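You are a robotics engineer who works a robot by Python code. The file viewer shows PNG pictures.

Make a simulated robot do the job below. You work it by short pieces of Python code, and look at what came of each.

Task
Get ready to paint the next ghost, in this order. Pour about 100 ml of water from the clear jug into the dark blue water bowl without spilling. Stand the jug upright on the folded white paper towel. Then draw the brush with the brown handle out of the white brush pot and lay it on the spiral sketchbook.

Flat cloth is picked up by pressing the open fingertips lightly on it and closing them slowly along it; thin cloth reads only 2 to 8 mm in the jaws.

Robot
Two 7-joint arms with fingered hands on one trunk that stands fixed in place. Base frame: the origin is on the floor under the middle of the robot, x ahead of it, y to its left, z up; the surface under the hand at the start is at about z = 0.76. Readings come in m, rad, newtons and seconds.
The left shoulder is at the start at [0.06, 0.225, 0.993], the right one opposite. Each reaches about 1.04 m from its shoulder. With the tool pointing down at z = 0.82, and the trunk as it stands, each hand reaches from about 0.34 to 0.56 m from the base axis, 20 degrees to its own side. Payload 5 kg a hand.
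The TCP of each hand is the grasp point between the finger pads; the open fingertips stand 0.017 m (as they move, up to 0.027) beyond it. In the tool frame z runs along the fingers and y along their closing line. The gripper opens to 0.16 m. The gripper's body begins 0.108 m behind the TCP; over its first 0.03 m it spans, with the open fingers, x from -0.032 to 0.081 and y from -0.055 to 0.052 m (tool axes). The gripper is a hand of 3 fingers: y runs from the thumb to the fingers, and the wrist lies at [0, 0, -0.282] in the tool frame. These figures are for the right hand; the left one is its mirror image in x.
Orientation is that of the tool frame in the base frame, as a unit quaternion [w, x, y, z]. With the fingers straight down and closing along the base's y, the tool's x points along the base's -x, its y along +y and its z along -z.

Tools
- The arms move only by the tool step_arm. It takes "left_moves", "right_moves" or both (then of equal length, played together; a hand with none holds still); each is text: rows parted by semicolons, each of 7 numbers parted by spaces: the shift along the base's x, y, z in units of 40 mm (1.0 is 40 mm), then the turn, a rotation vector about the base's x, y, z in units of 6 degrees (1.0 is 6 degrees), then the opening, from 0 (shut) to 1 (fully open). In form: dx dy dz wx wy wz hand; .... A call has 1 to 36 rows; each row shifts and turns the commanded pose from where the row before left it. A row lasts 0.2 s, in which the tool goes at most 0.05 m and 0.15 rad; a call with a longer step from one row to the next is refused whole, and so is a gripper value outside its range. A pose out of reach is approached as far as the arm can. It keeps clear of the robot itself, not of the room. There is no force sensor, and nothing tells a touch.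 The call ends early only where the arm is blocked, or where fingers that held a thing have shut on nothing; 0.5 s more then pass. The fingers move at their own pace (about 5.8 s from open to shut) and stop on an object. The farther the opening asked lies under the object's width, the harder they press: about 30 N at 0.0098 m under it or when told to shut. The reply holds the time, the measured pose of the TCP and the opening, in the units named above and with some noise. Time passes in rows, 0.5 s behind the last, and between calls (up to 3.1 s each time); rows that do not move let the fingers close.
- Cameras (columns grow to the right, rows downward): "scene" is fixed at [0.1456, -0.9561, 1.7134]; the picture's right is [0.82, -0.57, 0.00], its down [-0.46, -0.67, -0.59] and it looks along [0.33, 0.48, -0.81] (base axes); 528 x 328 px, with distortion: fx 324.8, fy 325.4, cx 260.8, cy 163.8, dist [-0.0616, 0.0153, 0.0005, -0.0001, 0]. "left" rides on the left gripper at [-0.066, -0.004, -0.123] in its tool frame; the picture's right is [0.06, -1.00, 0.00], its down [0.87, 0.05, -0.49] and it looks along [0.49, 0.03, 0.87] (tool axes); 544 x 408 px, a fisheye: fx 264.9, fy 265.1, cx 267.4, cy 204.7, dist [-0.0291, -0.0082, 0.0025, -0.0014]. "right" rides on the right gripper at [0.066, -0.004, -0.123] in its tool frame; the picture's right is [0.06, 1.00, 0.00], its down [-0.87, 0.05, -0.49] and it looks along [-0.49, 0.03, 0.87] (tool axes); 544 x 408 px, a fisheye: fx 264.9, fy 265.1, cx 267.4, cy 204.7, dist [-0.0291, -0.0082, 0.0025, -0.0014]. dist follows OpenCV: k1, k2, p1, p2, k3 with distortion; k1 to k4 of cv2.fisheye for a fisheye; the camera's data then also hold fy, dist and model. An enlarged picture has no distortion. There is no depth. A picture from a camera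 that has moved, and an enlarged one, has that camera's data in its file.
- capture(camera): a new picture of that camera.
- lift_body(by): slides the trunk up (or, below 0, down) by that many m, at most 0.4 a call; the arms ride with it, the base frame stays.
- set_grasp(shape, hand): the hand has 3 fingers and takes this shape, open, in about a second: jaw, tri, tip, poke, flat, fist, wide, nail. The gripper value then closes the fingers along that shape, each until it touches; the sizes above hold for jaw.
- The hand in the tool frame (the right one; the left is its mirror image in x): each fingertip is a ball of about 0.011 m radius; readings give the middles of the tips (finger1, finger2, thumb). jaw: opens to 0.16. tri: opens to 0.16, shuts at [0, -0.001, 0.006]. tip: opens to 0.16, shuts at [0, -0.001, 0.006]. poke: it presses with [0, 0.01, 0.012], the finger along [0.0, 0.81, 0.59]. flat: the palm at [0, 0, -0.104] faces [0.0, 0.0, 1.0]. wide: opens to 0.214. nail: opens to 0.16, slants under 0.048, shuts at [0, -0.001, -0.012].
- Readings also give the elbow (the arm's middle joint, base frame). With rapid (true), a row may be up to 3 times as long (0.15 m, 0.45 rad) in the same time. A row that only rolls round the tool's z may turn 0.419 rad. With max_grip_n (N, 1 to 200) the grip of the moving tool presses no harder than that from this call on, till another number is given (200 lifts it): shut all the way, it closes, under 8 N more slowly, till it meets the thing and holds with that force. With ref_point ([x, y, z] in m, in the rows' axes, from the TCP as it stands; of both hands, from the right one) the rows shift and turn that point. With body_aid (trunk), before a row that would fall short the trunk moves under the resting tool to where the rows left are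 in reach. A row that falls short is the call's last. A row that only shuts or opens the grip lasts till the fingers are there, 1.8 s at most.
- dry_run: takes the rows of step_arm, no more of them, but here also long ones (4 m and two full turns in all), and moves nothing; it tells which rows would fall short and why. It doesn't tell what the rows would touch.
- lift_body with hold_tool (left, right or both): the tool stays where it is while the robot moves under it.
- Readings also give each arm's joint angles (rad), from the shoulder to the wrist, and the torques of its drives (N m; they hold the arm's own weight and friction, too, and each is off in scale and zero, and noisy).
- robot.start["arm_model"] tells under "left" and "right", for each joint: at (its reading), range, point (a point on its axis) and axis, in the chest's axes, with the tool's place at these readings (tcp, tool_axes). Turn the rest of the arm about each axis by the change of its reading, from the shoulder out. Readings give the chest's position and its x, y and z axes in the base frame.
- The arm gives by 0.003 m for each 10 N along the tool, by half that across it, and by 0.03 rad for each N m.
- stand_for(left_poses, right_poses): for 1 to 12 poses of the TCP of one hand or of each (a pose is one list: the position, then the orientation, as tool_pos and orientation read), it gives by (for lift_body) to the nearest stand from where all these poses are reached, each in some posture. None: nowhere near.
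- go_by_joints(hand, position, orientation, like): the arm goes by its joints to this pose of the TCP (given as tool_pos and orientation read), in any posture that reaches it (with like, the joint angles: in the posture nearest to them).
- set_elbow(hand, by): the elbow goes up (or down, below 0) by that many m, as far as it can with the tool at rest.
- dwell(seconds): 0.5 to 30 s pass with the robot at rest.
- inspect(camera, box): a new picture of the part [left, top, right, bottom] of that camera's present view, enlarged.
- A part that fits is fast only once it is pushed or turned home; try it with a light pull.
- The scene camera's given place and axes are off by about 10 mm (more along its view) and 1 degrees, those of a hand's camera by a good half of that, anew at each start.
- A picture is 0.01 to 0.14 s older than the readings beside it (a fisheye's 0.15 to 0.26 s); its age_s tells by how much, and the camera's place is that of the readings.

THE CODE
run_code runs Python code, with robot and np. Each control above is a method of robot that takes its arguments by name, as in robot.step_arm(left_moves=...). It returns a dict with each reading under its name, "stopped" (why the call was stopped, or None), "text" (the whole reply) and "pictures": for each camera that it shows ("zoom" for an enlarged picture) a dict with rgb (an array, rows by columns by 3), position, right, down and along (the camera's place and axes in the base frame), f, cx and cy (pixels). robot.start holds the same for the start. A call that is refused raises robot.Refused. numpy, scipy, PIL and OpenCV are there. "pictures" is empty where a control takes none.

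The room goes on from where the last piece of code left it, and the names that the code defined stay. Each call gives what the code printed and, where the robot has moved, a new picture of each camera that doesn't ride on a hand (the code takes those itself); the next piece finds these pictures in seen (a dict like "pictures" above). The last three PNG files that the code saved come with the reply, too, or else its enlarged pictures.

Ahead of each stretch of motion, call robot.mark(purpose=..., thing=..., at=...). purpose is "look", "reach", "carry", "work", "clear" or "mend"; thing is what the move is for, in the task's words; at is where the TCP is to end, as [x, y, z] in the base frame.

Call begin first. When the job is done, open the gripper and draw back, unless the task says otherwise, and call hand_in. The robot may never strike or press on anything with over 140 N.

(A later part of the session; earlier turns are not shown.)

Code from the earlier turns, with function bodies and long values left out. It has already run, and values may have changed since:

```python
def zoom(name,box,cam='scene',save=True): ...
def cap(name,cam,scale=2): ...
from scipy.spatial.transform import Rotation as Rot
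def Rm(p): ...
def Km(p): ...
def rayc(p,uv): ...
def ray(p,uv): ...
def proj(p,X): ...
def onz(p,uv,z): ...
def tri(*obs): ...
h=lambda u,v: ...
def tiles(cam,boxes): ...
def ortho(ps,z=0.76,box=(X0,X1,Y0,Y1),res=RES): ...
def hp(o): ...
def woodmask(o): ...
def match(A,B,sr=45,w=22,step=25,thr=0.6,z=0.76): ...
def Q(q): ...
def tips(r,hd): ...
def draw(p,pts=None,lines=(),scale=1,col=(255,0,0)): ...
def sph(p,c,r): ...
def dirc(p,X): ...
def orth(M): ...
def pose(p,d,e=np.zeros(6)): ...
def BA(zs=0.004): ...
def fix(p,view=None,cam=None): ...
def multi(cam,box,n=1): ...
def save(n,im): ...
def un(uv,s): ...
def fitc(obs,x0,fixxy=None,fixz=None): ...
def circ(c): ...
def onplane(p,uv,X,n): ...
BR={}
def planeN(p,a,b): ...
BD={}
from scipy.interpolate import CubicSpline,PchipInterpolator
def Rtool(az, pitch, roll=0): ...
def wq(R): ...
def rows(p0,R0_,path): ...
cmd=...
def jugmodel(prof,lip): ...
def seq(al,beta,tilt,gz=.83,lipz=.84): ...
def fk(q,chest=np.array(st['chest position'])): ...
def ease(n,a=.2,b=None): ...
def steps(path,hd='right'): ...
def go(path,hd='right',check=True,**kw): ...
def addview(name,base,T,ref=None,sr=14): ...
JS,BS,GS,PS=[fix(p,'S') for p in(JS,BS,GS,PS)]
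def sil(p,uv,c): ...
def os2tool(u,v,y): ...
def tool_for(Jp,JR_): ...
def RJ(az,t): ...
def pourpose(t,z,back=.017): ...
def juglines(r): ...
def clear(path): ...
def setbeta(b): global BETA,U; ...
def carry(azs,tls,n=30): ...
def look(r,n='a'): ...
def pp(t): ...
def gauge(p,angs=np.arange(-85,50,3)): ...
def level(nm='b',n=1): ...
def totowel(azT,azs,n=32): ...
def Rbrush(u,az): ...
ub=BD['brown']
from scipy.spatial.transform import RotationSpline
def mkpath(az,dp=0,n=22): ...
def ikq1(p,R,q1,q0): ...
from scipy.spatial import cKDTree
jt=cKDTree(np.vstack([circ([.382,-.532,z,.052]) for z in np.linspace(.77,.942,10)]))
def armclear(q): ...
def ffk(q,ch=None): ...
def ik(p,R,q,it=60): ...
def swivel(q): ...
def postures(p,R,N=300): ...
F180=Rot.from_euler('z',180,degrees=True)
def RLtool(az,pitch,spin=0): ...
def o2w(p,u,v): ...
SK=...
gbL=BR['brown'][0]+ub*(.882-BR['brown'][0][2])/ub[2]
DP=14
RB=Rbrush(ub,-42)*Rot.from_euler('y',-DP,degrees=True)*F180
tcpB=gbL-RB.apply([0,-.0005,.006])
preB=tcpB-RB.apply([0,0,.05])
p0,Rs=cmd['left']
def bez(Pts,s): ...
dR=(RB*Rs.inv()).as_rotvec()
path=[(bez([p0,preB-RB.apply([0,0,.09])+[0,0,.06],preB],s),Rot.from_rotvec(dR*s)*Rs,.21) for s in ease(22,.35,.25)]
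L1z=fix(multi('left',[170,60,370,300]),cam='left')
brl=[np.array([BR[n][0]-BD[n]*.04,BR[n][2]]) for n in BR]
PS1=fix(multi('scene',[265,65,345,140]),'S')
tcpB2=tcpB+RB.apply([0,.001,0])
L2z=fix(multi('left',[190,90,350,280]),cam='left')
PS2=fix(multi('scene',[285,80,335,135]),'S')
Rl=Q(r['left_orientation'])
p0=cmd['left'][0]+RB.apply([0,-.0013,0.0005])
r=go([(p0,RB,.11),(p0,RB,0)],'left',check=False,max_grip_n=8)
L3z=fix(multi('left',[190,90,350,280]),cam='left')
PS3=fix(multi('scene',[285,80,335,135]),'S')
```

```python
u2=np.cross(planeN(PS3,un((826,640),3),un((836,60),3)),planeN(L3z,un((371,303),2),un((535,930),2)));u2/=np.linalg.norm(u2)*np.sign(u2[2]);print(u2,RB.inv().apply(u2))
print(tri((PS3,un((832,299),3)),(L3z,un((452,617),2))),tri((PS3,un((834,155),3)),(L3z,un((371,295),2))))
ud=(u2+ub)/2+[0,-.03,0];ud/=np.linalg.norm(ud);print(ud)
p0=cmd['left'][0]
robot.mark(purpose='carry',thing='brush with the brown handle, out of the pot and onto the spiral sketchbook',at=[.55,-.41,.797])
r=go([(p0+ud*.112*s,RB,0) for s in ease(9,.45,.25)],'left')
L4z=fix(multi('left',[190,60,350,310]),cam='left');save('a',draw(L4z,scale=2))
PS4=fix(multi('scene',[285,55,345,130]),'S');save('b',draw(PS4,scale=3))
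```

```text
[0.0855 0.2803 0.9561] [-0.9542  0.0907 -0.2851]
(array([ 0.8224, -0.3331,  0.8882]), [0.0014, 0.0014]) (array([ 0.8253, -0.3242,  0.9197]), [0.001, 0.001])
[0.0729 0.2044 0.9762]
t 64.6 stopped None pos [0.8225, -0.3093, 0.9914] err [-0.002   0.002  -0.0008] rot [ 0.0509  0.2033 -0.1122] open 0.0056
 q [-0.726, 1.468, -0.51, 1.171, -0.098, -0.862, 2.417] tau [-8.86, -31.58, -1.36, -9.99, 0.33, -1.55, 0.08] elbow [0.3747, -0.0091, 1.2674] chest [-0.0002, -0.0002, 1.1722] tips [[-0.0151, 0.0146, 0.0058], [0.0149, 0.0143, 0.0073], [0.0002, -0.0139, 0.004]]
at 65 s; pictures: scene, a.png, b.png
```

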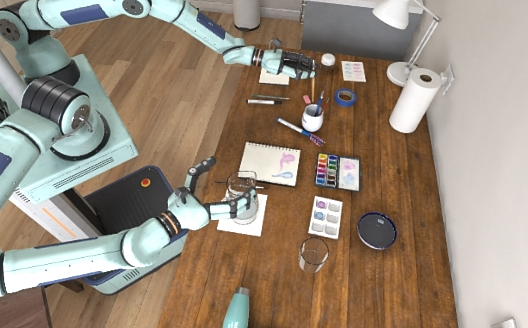

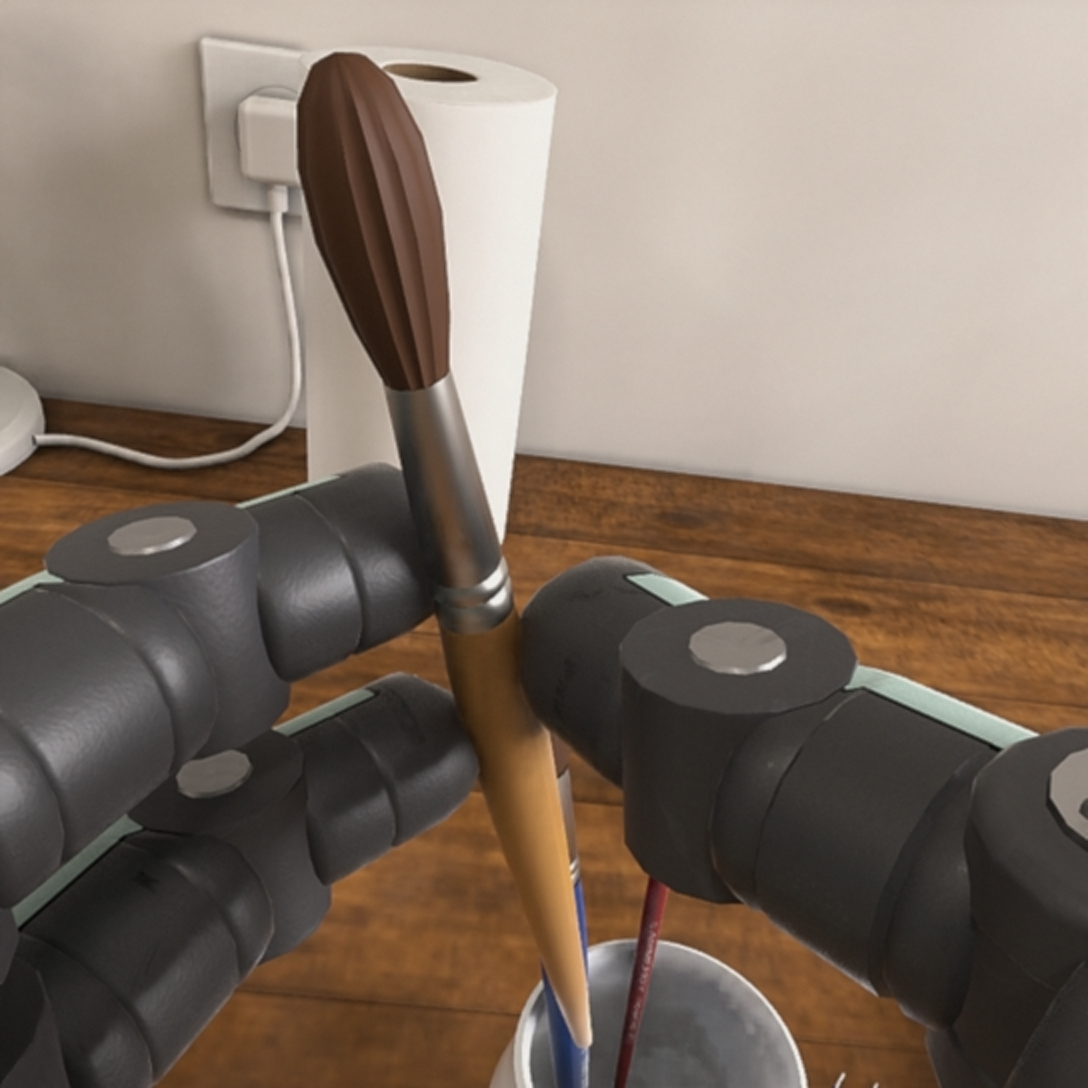

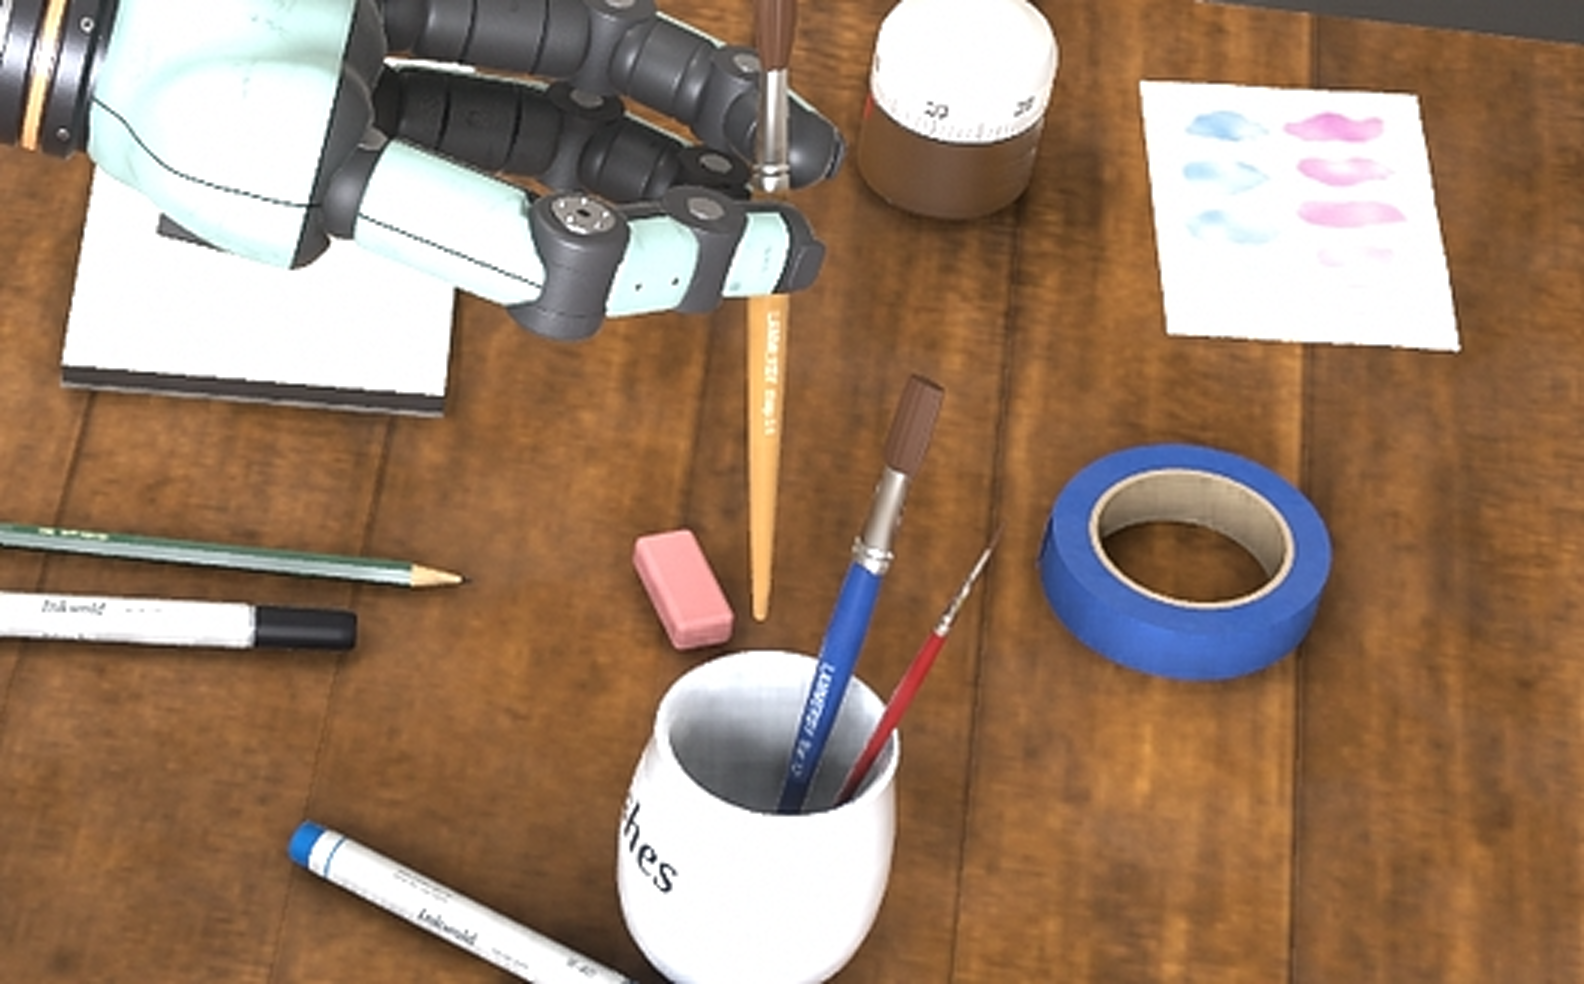

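```python
Rl=Q(r['left_orientation']);pl=np.array(r['left_tool_pos'])
end,e1=tri((PS4,un((760,620),3)),(L4z,un((586,1048),2)));fe,e2=tri((PS4,un((775,67),3)),(L4z,un((417,378),2)));print(end,e1,fe,e2)
u3=np.cross(planeN(PS4,un((760,620),3),un((775,67),3)),planeN(L4z,un((586,1048),2),un((417,378),2)));u3/=np.linalg.norm(u3)*np.sign(u3[2])
ut=Rl.inv().apply(u3);endT=Rl.inv().apply(end-pl);feT=Rl.inv().apply(fe-pl);tipT=feT+ut*.029;print(ut,endT,feT,tipT,np.linalg.norm(tipT-endT),endT+ut*(-endT[0]/ut[0]))
midT=(endT+tipT)/2
la=(SK[1]-SK[0]+SK[2]-SK[3]);la[2]=0;la/=np.linalg.norm(la);print(la)
def layR(ut):
    dn=np.cross(ut,[0,1,0]);dn/=np.linalg.norm(dn)*np.sign(dn[2])
    A=np.c_[ut,dn,np.cross(ut,dn)];b=-la;d=np.array([0,0,-1.]);return Rot.from_matrix(np.c_[b,d,np.cross(b,d)]@A.T)
RLAY=layR(ut);print(RLAY.as_matrix())
tipsT=np.array([[-.015,.0145,.006],[.015,.0145,.006],[0,-.014,.005]])
SC=SK.mean(0)+np.array([-.707,-.707,0])*.004
pL=SC-RLAY.apply(midT);pL[2]=.776+.0115-RLAY.apply(tipsT)[:,2].min();print(pL,pL+RLAY.apply([endT,tipT]))
p0,Rs=cmd['left'];pe=pL+[0,0,.012]
rs=RotationSpline([0,.3,.62,1],Rot.concatenate([Rs,RLtool(-44,34,35),RLtool(-47,58,105),RLAY]))
cs=CubicSpline([0,.35,.7,1],[p0,[.705,-.32,.975],[.59,-.38,.90],pe])
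ss=ease(31,.2,.3);sr=np.r_[ease(29,.15,.18),1,1]
path=[(cs(s),rs(t),0) for s,t in zip(ss,sr)];print(steps(path,'left'))
obs=cKDTree(np.vstack([circ([.809,-.369,z,.04]) for z in np.linspace(.77,.853,8)]+[np.linspace(BR[n][0]-BD[n]*.05,BR[n][2],20) for n in('blue','red')]))
bl_=np.linspace(endT,tipT,25);hL=np.array([[-.085,0,-.14],[.05,0,-.14],[0,.06,-.05],[0,-.06,-.05],[0,0,-.2]])
rt=tips(r,'right')
for p,R,_ in path[::2]:
    B_=p+R.apply(bl_);H=p+R.apply(hL);print(p,B_[0],'pot %.3f jug %.3f righthand %.3f reach %.3f'%(obs.query(B_)[0].min(),jt.query(np.vstack([B_,H]))[0].min(),np.linalg.norm(H[:,None]-rt,axis=2).min(),np.linalg.norm(p+R.apply([0,0,-.282])-[.06,.225,1.172])))
print(robot.dry_run(left_moves=rows(*cmd['left'],path+[(pL,RLAY,0)]))['text'])
```

```text
[ 0.8164 -0.3442  0.873 ] [0.0023, 0.0023] [ 0.8322 -0.3008  1.0293] [0.0008, 0.0008]
[-0.9561  0.0831 -0.2812] [ 0.117  -0.0081  0.039 ] [-0.0392  0.0058 -0.0052] [-0.0669  0.0082 -0.0134] 0.19199153511930642 [0.     0.002  0.0046]
[ 0.7095 -0.7047  0.    ]
[[ 0.6221 -0.7613  0.183 ]
 [-0.7303 -0.6484 -0.2148]
 [ 0.2822 -0.     -0.9594]]
[ 0.5453 -0.4066  0.7975] [[ 0.6314 -0.4952  0.7931]
 [ 0.4949 -0.3602  0.7914]]
(np.float64(0.0173), 0.171)
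[ 0.8231 -0.3107  0.9924] [ 0.8178 -0.3434  0.8733] pot 0.024 jug 0.377 righthand 0.437 reach 0.673
[ 0.8119 -0.3067  0.9941] [ 0.8097 -0.3226  0.8715] pot 0.020 jug 0.369 righthand 0.427 reach 0.663
[ 0.7907 -0.3033  0.9946] [ 0.7941 -0.2938  0.8714] pot 0.041 jug 0.353 righthand 0.408 reach 0.648
[ 0.764  -0.3043  0.9918] [ 0.7751 -0.2695  0.8736] pot 0.068 jug 0.331 righthand 0.384 reach 0.635
[ 0.7357 -0.31    0.9854] [ 0.7588 -0.2523  0.8785] pot 0.090 jug 0.309 righthand 0.360 reach 0.628
[ 0.7068 -0.3193  0.9757] [ 0.7481 -0.2443  0.8865] pot 0.102 jug 0.290 righthand 0.330 reach 0.629
[ 0.6782 -0.3313  0.9631] [ 0.7426 -0.2498  0.8962] pot 0.105 jug 0.259 righthand 0.283 reach 0.636
[ 0.6504 -0.3449  0.9479] [ 0.7389 -0.2706  0.9039] pot 0.096 jug 0.213 righthand 0.239 reach 0.647
[ 0.6244 -0.3593  0.9303] [ 0.7325 -0.3046  0.9058] pot 0.080 jug 0.177 righthand 0.204 reach 0.659
[ 0.6008 -0.3733  0.9106] [ 0.7209 -0.3462  0.8996] pot 0.069 jug 0.154 righthand 0.183 reach 0.670
[ 0.5804 -0.3861  0.8892] [ 0.7039 -0.3896  0.8858] pot 0.075 jug 0.140 righthand 0.176 reach 0.681
[ 0.564  -0.3965  0.8665] [ 0.6828 -0.4308  0.8662] pot 0.101 jug 0.126 righthand 0.181 reach 0.693
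[ 0.553  -0.4033  0.8443] [ 0.6597 -0.4658  0.8438] pot 0.138 jug 0.106 righthand 0.194 reach 0.706
[ 0.5474 -0.4063  0.8259] [ 0.6399 -0.4883  0.8229] pot 0.167 jug 0.097 righthand 0.204 reach 0.718
[ 0.5456 -0.4067  0.8137] [ 0.6317 -0.4953  0.8093] pot 0.178 jug 0.094 righthand 0.201 reach 0.723
[ 0.5453 -0.4066  0.8095] [ 0.6314 -0.4952  0.8051] pot 0.178 jug 0.094 righthand 0.200 reach 0.723
every row is in reach
left fingertips at the last pose, as now bent (base frame): [[0.525, -0.406, 0.787], [0.544, -0.428, 0.794], [0.556, -0.398, 0.793]]
at 65 s; pictures: scene
```

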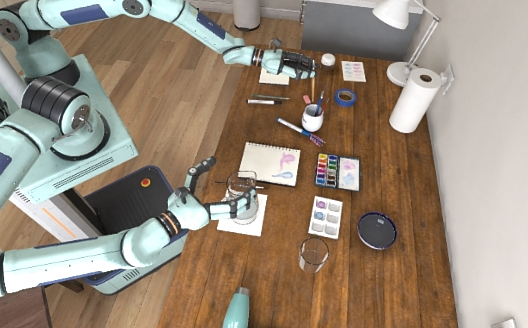

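```python
RLAY=Rot.from_rotvec(np.cross([0,0,1],la)*np.radians(3.5))*layR(ut)
pL=SC-RLAY.apply(midT);pL[2]=.776+.0115-RLAY.apply(tipsT)[:,2].min();print(pL,pL+RLAY.apply([endT,tipT]),np.linalg.norm(pL+RLAY.apply([0,0,-.282])-[.06,.225,1.172]))
pe=pL+[0,0,.012]
rs=RotationSpline([0,.25,.6,1],Rot.concatenate([Rs,RLtool(-44,34,35),RLtool(-47,58,105),RLAY]))
cs=CubicSpline([0,.35,.7,1],[p0,[.705,-.315,.978],[.59,-.38,.90],pe])
ss=ease(33,.2,.3);sr=np.r_[ease(32,.15,.18),1]
path=[(cs(s),rs(t),0) for s,t in zip(ss,sr)];print(steps(path,'left'),min(obs.query(p+R.apply(bl_))[0].min() for p,R,_ in path))
assert steps(path,'left')[1]<.15
assert 'every row' in robot.dry_run(left_moves=rows(*cmd['left'],path+[(pL,RLAY,0)]))['text']
r=go(path,'left')
L5=cap('L5','left')
L5z=fix(multi('left',[190,60,350,310]),cam='left');save('a',draw(L5z,scale=2))
PS5=fix(multi('scene',[225,125,315,195]),'S');Rl=Q(r['left_orientation']);pl=np.array(r['left_tool_pos'])
save('b',draw(PS5,pl+Rl.apply([endT,tipT]),[sph(PS5,c,.011) for c in tips(r,'left')],scale=3))
```

```text
[ 0.5456 -0.4069  0.7966] [[ 0.6313 -0.4951  0.7847]
 [ 0.495  -0.3603  0.7947]] 0.740788701365767
(np.float64(0.0167), 0.138) 0.020341221053782912
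t 71.4 stopped None pos [0.5444, -0.4068, 0.8074] err [-0.0012  0.0001 -0.0012] rot [-0.0599  0.0161 -0.094 ] open 0.0056
 q [-1.124, 1.77, -0.876, 0.682, -1.981, -1.129, 1.644] tau [-5.88, -34.03, -4.02, -7.59, -0.13, 0.32, 0.03] elbow [0.2537, -0.1271, 1.1915] chest [0.0001, 0.0002, 1.1738] tips [[-0.0151, 0.0146, 0.0058], [0.0153, 0.0138, 0.0056], [0.0002, -0.0139, 0.004]]
at 71 s; pictures: scene, L5.png, a.png, b.png
```

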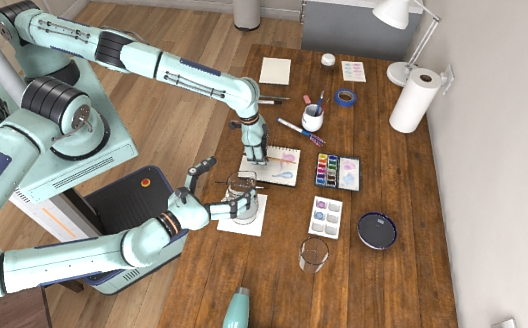

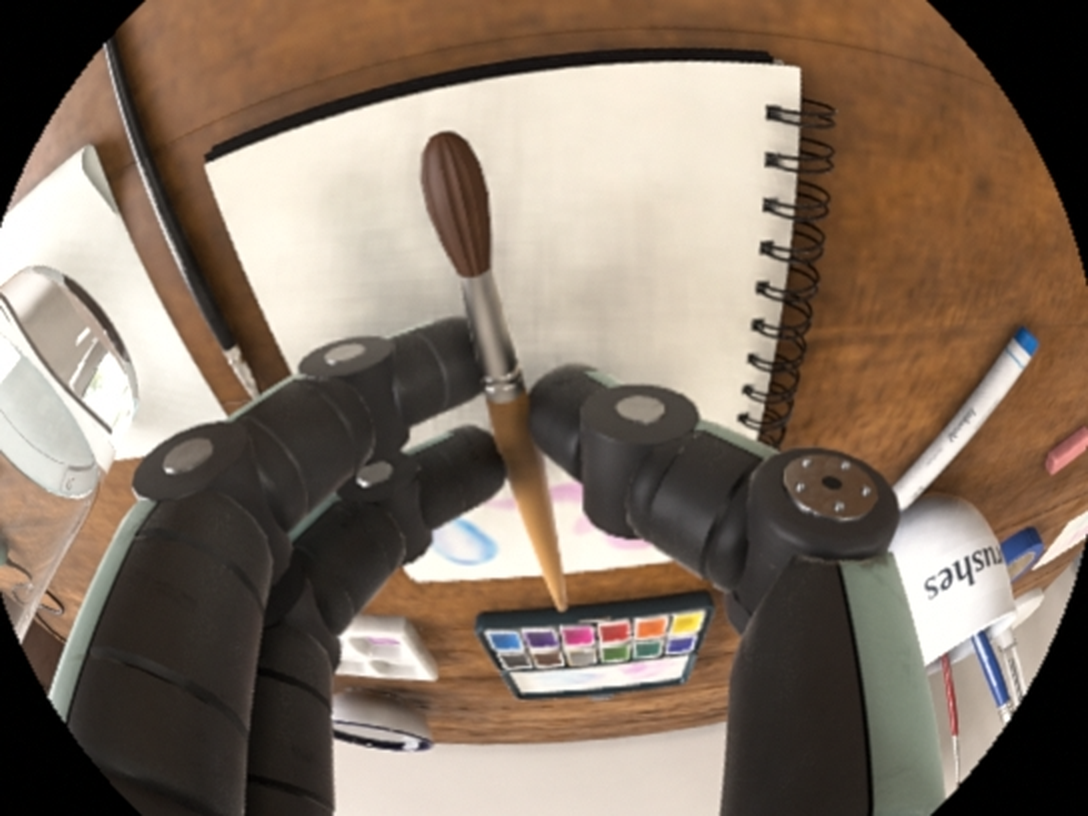

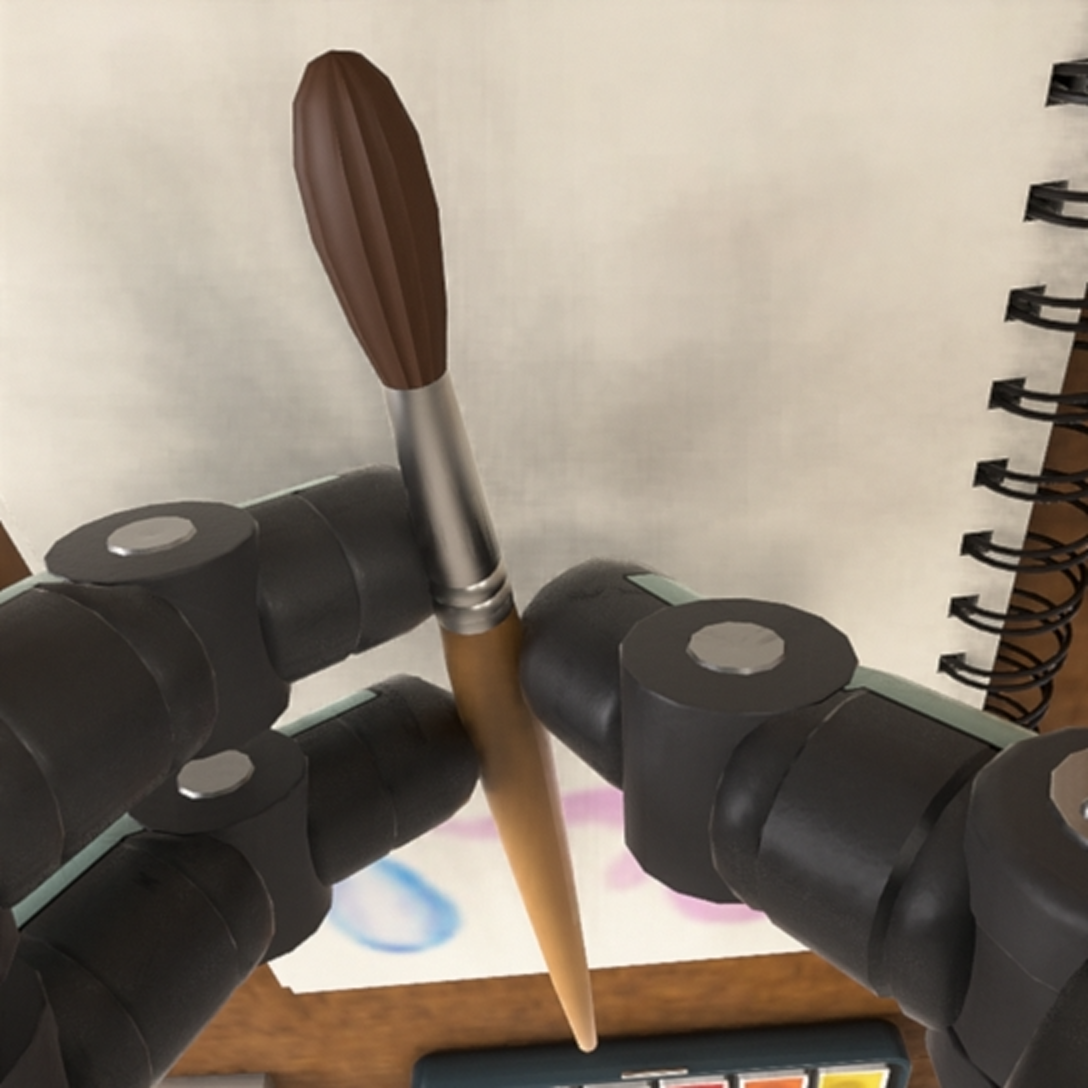

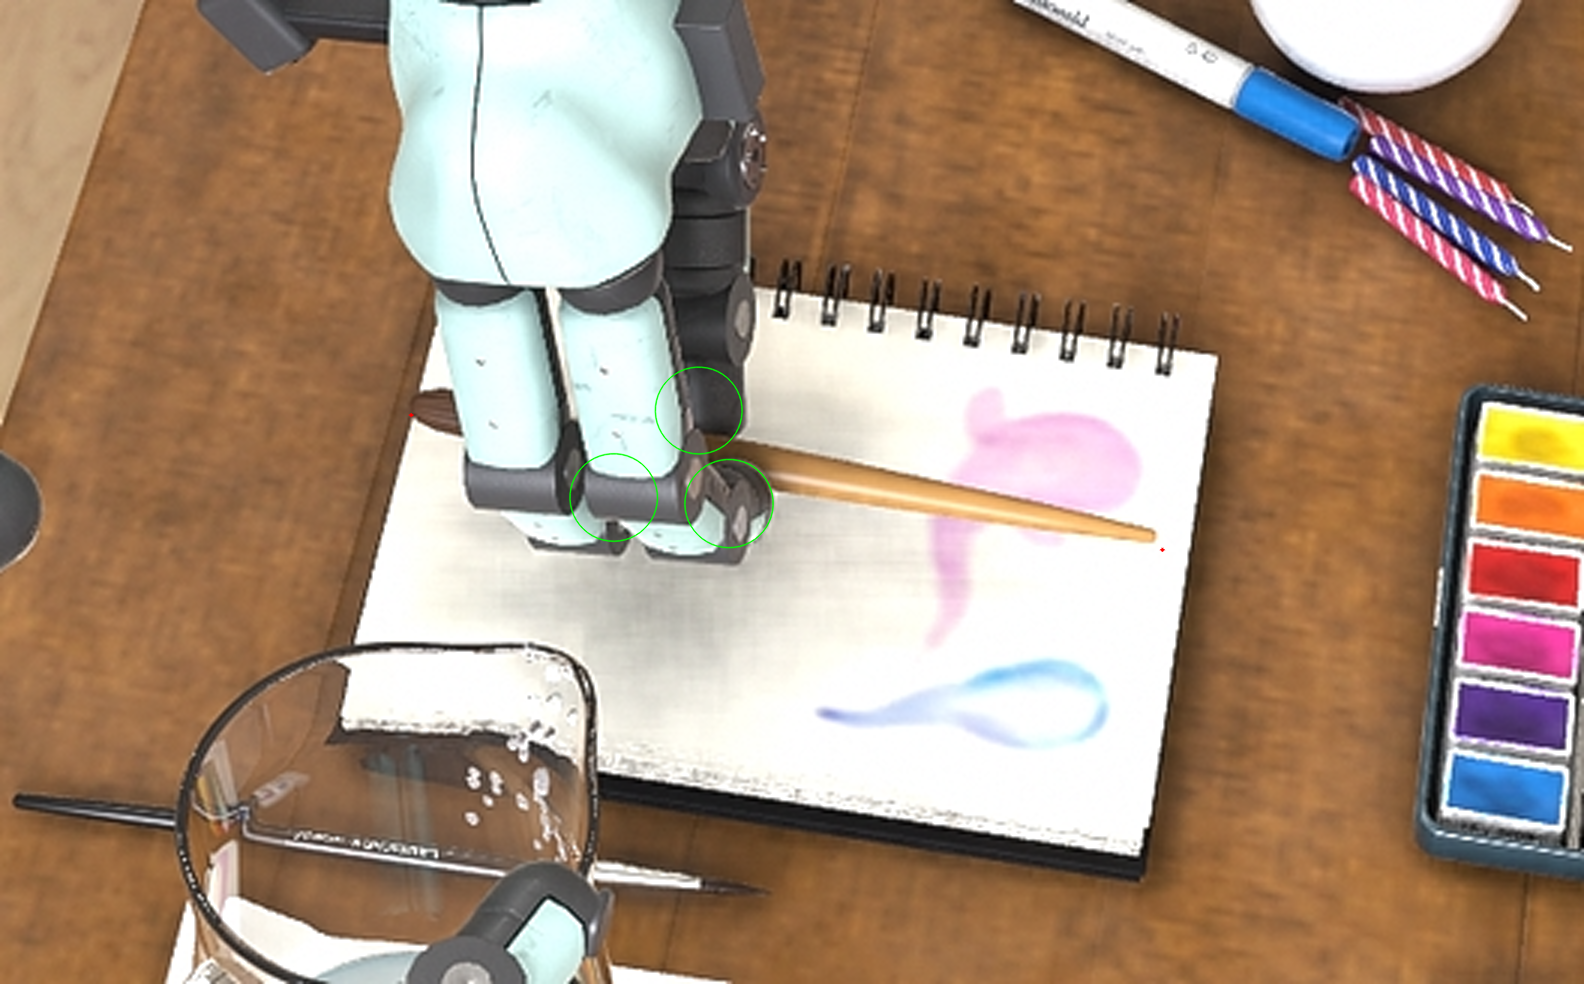

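```python
p0=cmd['left'][0];pd=p0+[0.001,-0.001,-.0102]
r=go([(p0+(pd-p0)*s,RLAY,0) for s in ease(4,.4,.6)],'left')
robot.mark(purpose='clear',thing='brush with the brown handle',at=[.53,-.33,.96])
r=go([(pd,RLAY,.085),(pd,RLAY,.125),(pd,RLAY,.125)],'left',check=False)
L6=cap('L6','left')
PS6=fix(multi('scene',[225,125,315,195]),'S');save('b',draw(PS6,scale=2))
```

```text
t 72.3 stopped None pos [0.5442, -0.4071, 0.7984] err [-0.0024  0.0008 -0.    ] rot [-0.0599  0.0161 -0.094 ] open 0.0056
 q [-1.114, 1.791, -0.878, 0.658, -1.981, -1.124, 1.651] tau [-5.48, -31.66, -3.8, -7.48, -0.28, 0.25, 0.1] elbow [0.2583, -0.1293, 1.1826] chest [-0.0003, 0.0002, 1.1739] tips [[-0.0145, 0.0132, 0.0064], [0.0153, 0.0135, 0.0056], [0.0004, -0.0134, 0.0051]]
t 74.2 stopped None pos [0.5444, -0.4068, 0.7984] err [-0.0022  0.0011 -0.    ] rot [-0.0599  0.0161 -0.094 ] open 0.0211
 q [-1.114, 1.791, -0.878, 0.658, -1.981, -1.124, 1.651] tau [-6.14, -32.74, -3.39, -7.23, -0.12, 0.13, 0.06] elbow [0.2582, -0.1275, 1.1833] chest [-0.0003, 0.0002, 1.1738] tips [[-0.0158, 0.0223, 0.0062], [0.0148, 0.0198, 0.0063], [-0.0009, -0.0222, 0.0051]]
at 74 s; pictures: scene, L6.png, b.png
```

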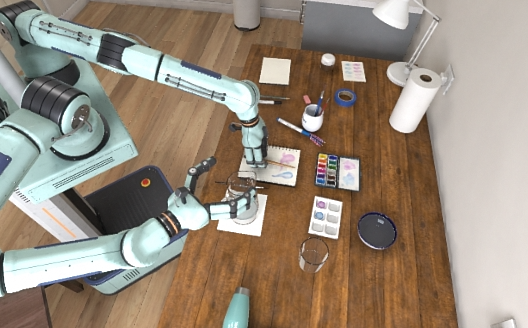

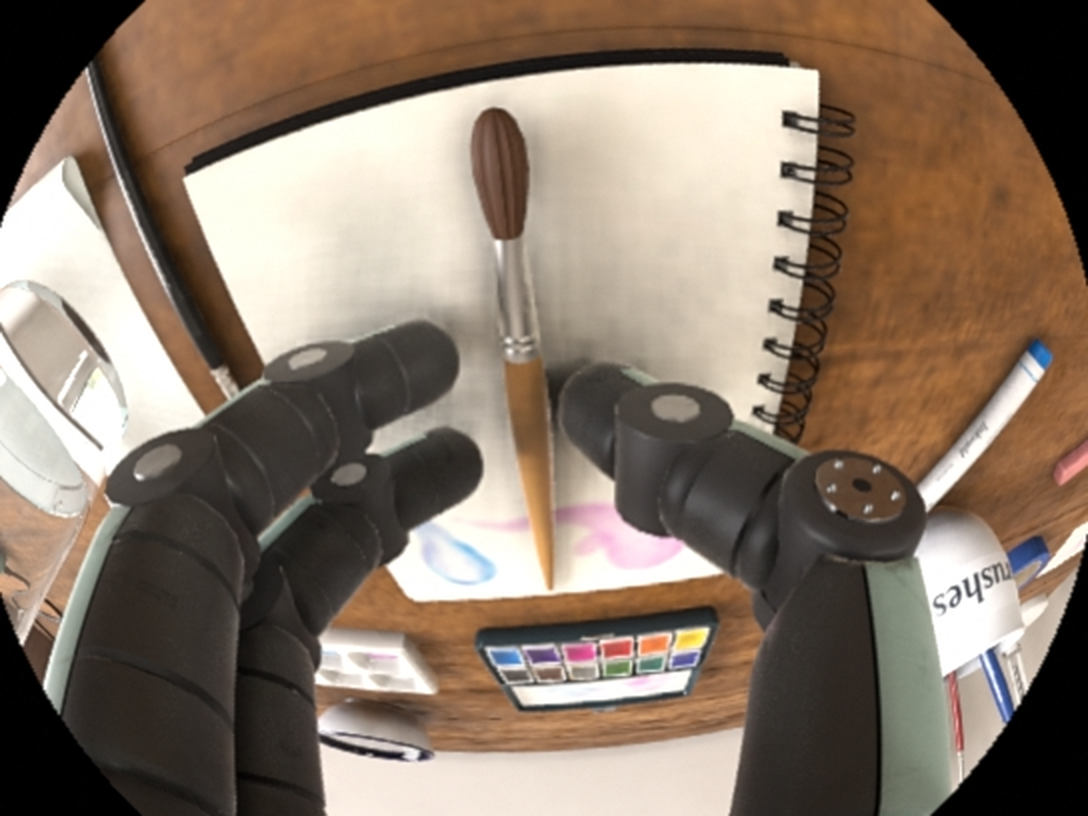

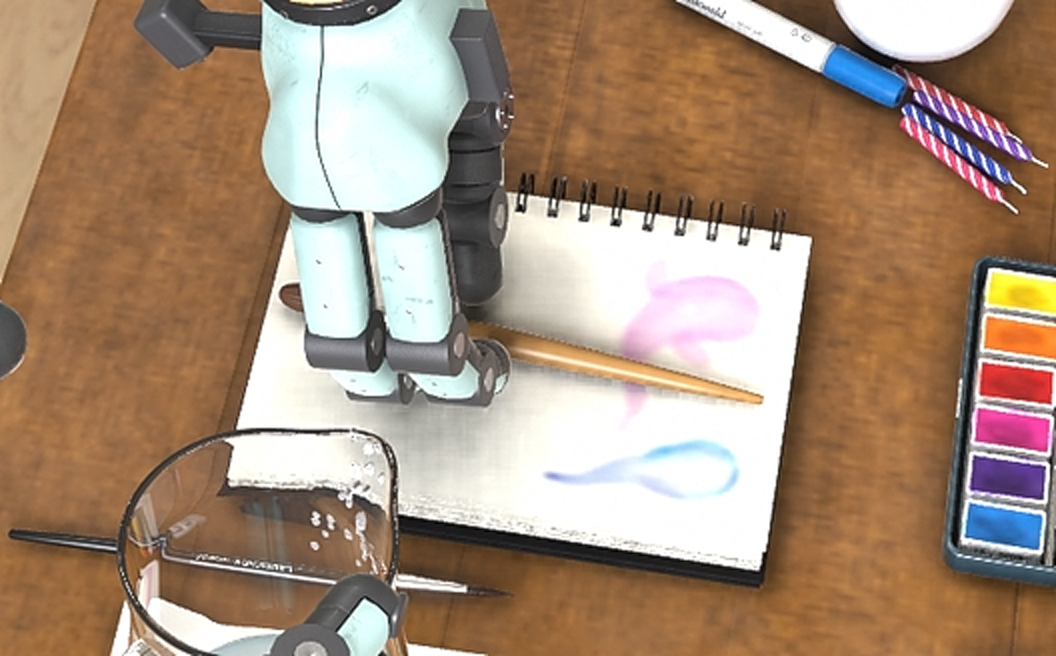

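```python
p0=cmd['left'][0];pe=np.array([.53,-.33,.96]);ss=ease(11,.45,.35)
pathL=[(bez([p0,p0+[0,0,.09],pe],s),RLAY,.125 if i==0 else .55) for i,s in enumerate(ss)]
q0,Rr=cmd['right'];qe=q0-Rr.apply([0,0,.085])+[0,0,.03]
pathR=[(q0+(qe-q0)*s,Rr,.8) for s in ss]
tl_,tr_=rows(*cmd['left'],pathL),rows(*cmd['right'],pathR)
d=robot.dry_run(left_moves=tl_,right_moves=tr_)['text'];print(d)
assert 'every row' in d
robot.mark(purpose='clear',thing='brush with the brown handle and clear jug',at=[float(v) for v in pe])
r=robot.step_arm(left_moves=tl_,right_moves=tr_);print(r['stopped'],r['left_tool_pos'],r['right_tool_pos'],r['left_opening'],r['right_opening'])
F1=fix(multi('scene',[205,130,325,245]),'S');save('a',draw(F1,scale=3))
F2=fix(multi('scene',[290,145,410,280]),'S');save('c',draw(F2,scale=3))
level('b')
```

```text
every row is in reach
left fingertips at the last pose, as now bent (base frame): [[0.503, -0.334, 0.95], [0.524, -0.355, 0.957], [0.546, -0.316, 0.954]]
right fingertips at the last pose, as now bent (base frame): [[0.288, -0.628, 1.06], [0.284, -0.629, 1.03], [0.254, -0.483, 1.046]]
None [0.5287, -0.3303, 0.9583] [0.2652, -0.5582, 1.0473] 0.0879 0.1243
None water [ 0.68   -0.8361  0.7953  0.0553] 0.08 45 added ml 89.8
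at 77 s; pictures: scene, a.png, c.png, b.png
```

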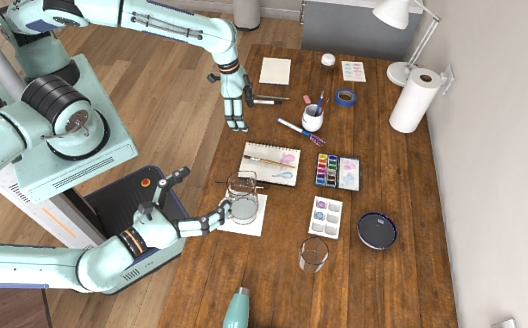

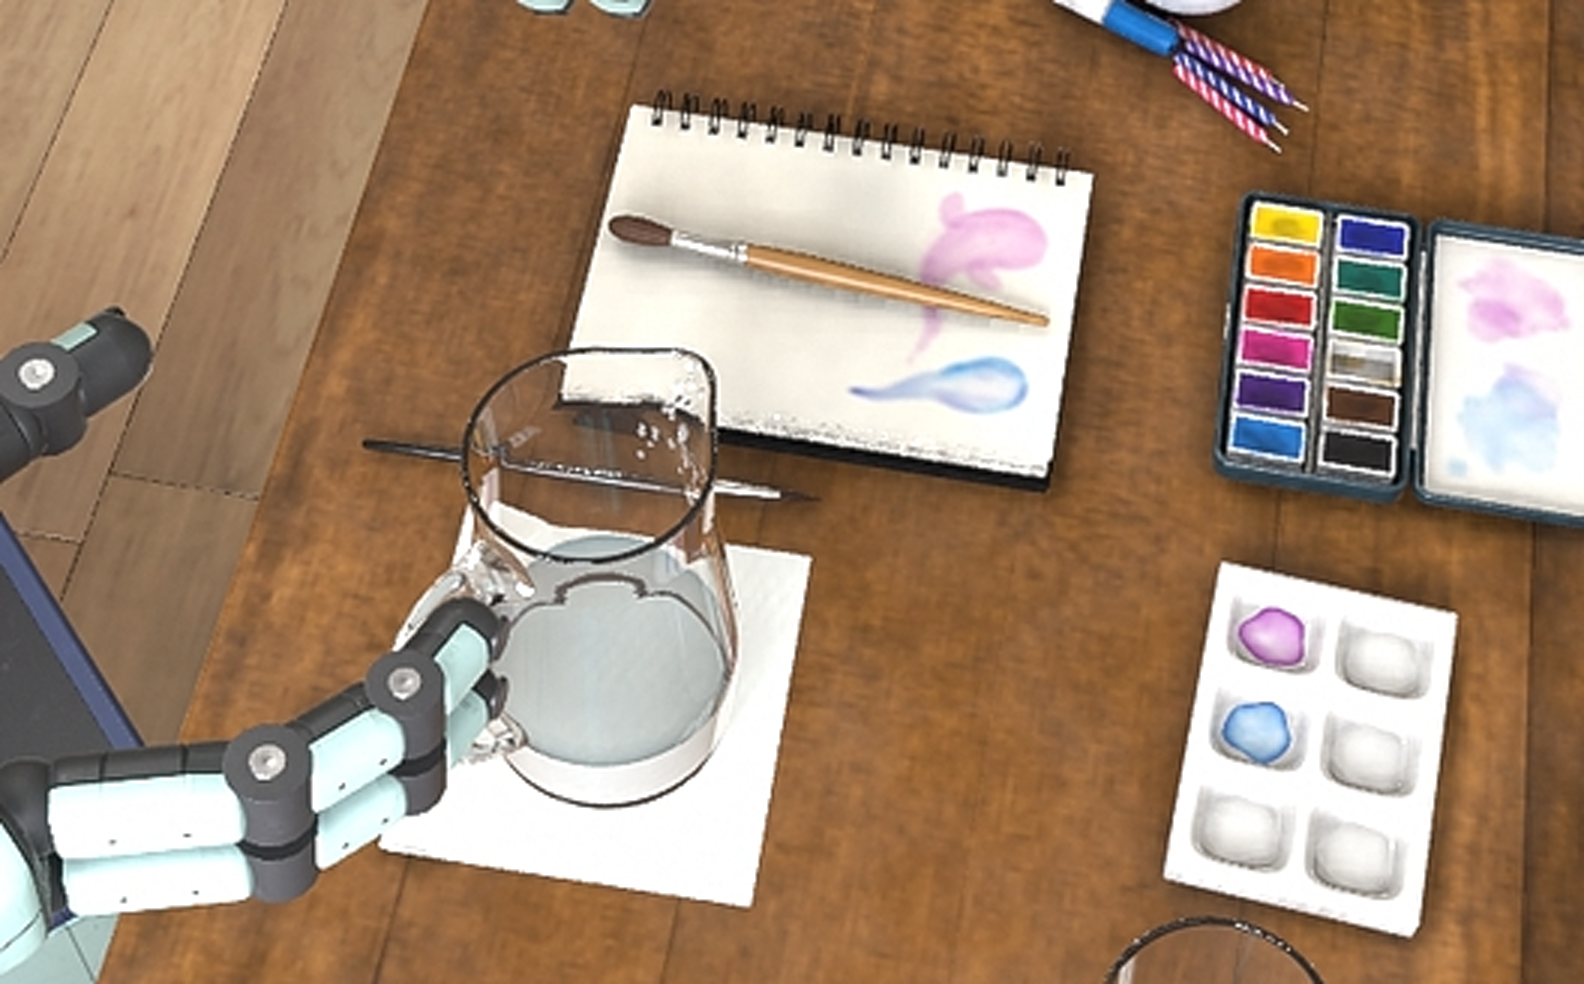

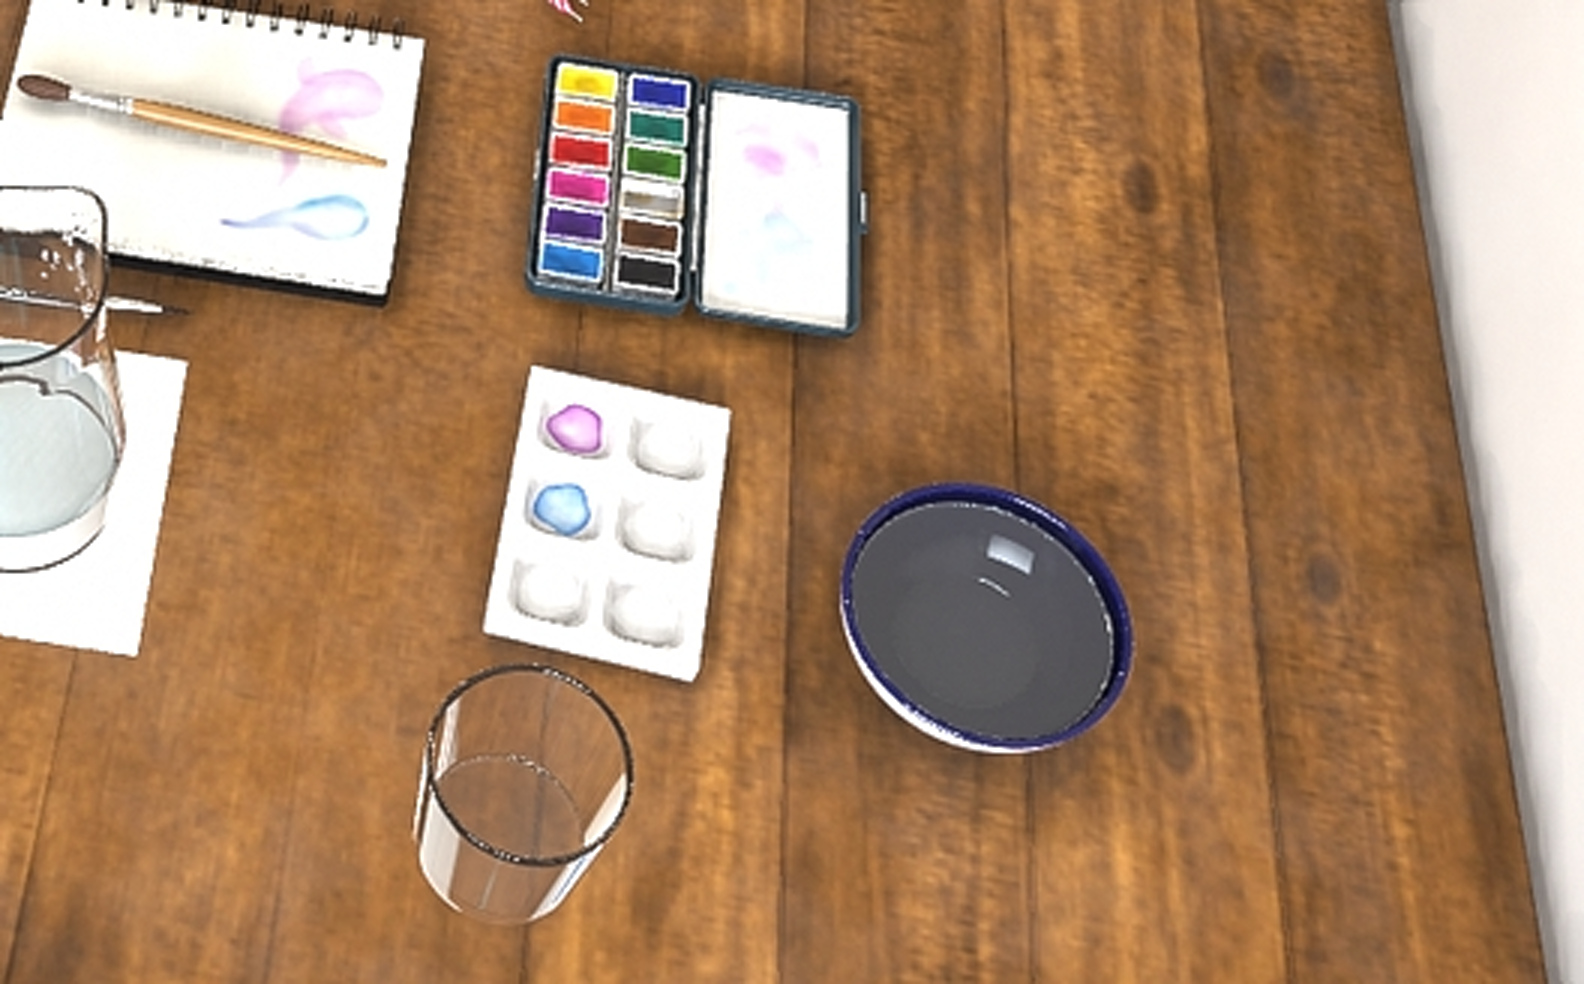

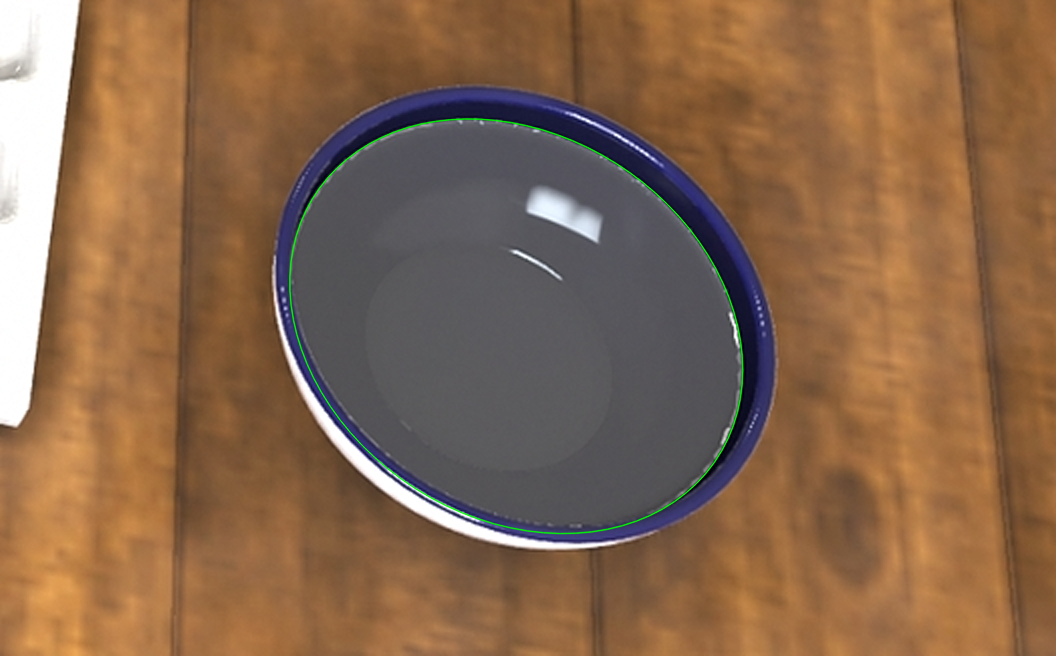

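```python
BF=fix(multi('scene',[350,205,405,257],3),'S')
for angs in (np.arange(-85,50,3),np.arange(-85,115,3)):
    a=gauge(BS,angs);b=gauge(BF,angs);w0,w=a[0],b[0]
    print(a,b,np.pi*(w[2]-w0[2])*(w[3]**2+w[3]*w0[3]+w0[3]**2)/3*1e6)
JF=fix(multi('scene',[212,167,276,227],2),'S');save('a',draw(JF,scale=3))
RF=fix(cap('RF','right'),cam='right');u=proj(RF,[[.382,-.532,.76],[.382,-.532,.94]]);print(u)
JF2=fix(multi('right',[u[0,0]-60,u[1,1]-40,u[0,0]+60,u[0,1]+40]),cam='right');save('b',draw(JF2,scale=2))
```

```text
(array([ 0.68  , -0.8361,  0.7852,  0.051 ]), 0.08, 45) (array([ 0.68  , -0.8361,  0.7953,  0.0553]), 0.08, 45) 89.83696136593713
(array([ 0.68  , -0.8361,  0.7848,  0.0512]), 0.11, 67) (array([ 0.68  , -0.8361,  0.795 ,  0.0555]), 0.12, 67) 91.2439437191546
[[254.8428 302.836 ]
 [259.9647 217.2082]]
at 77 s; pictures: a.png, RF.png, b.png
```

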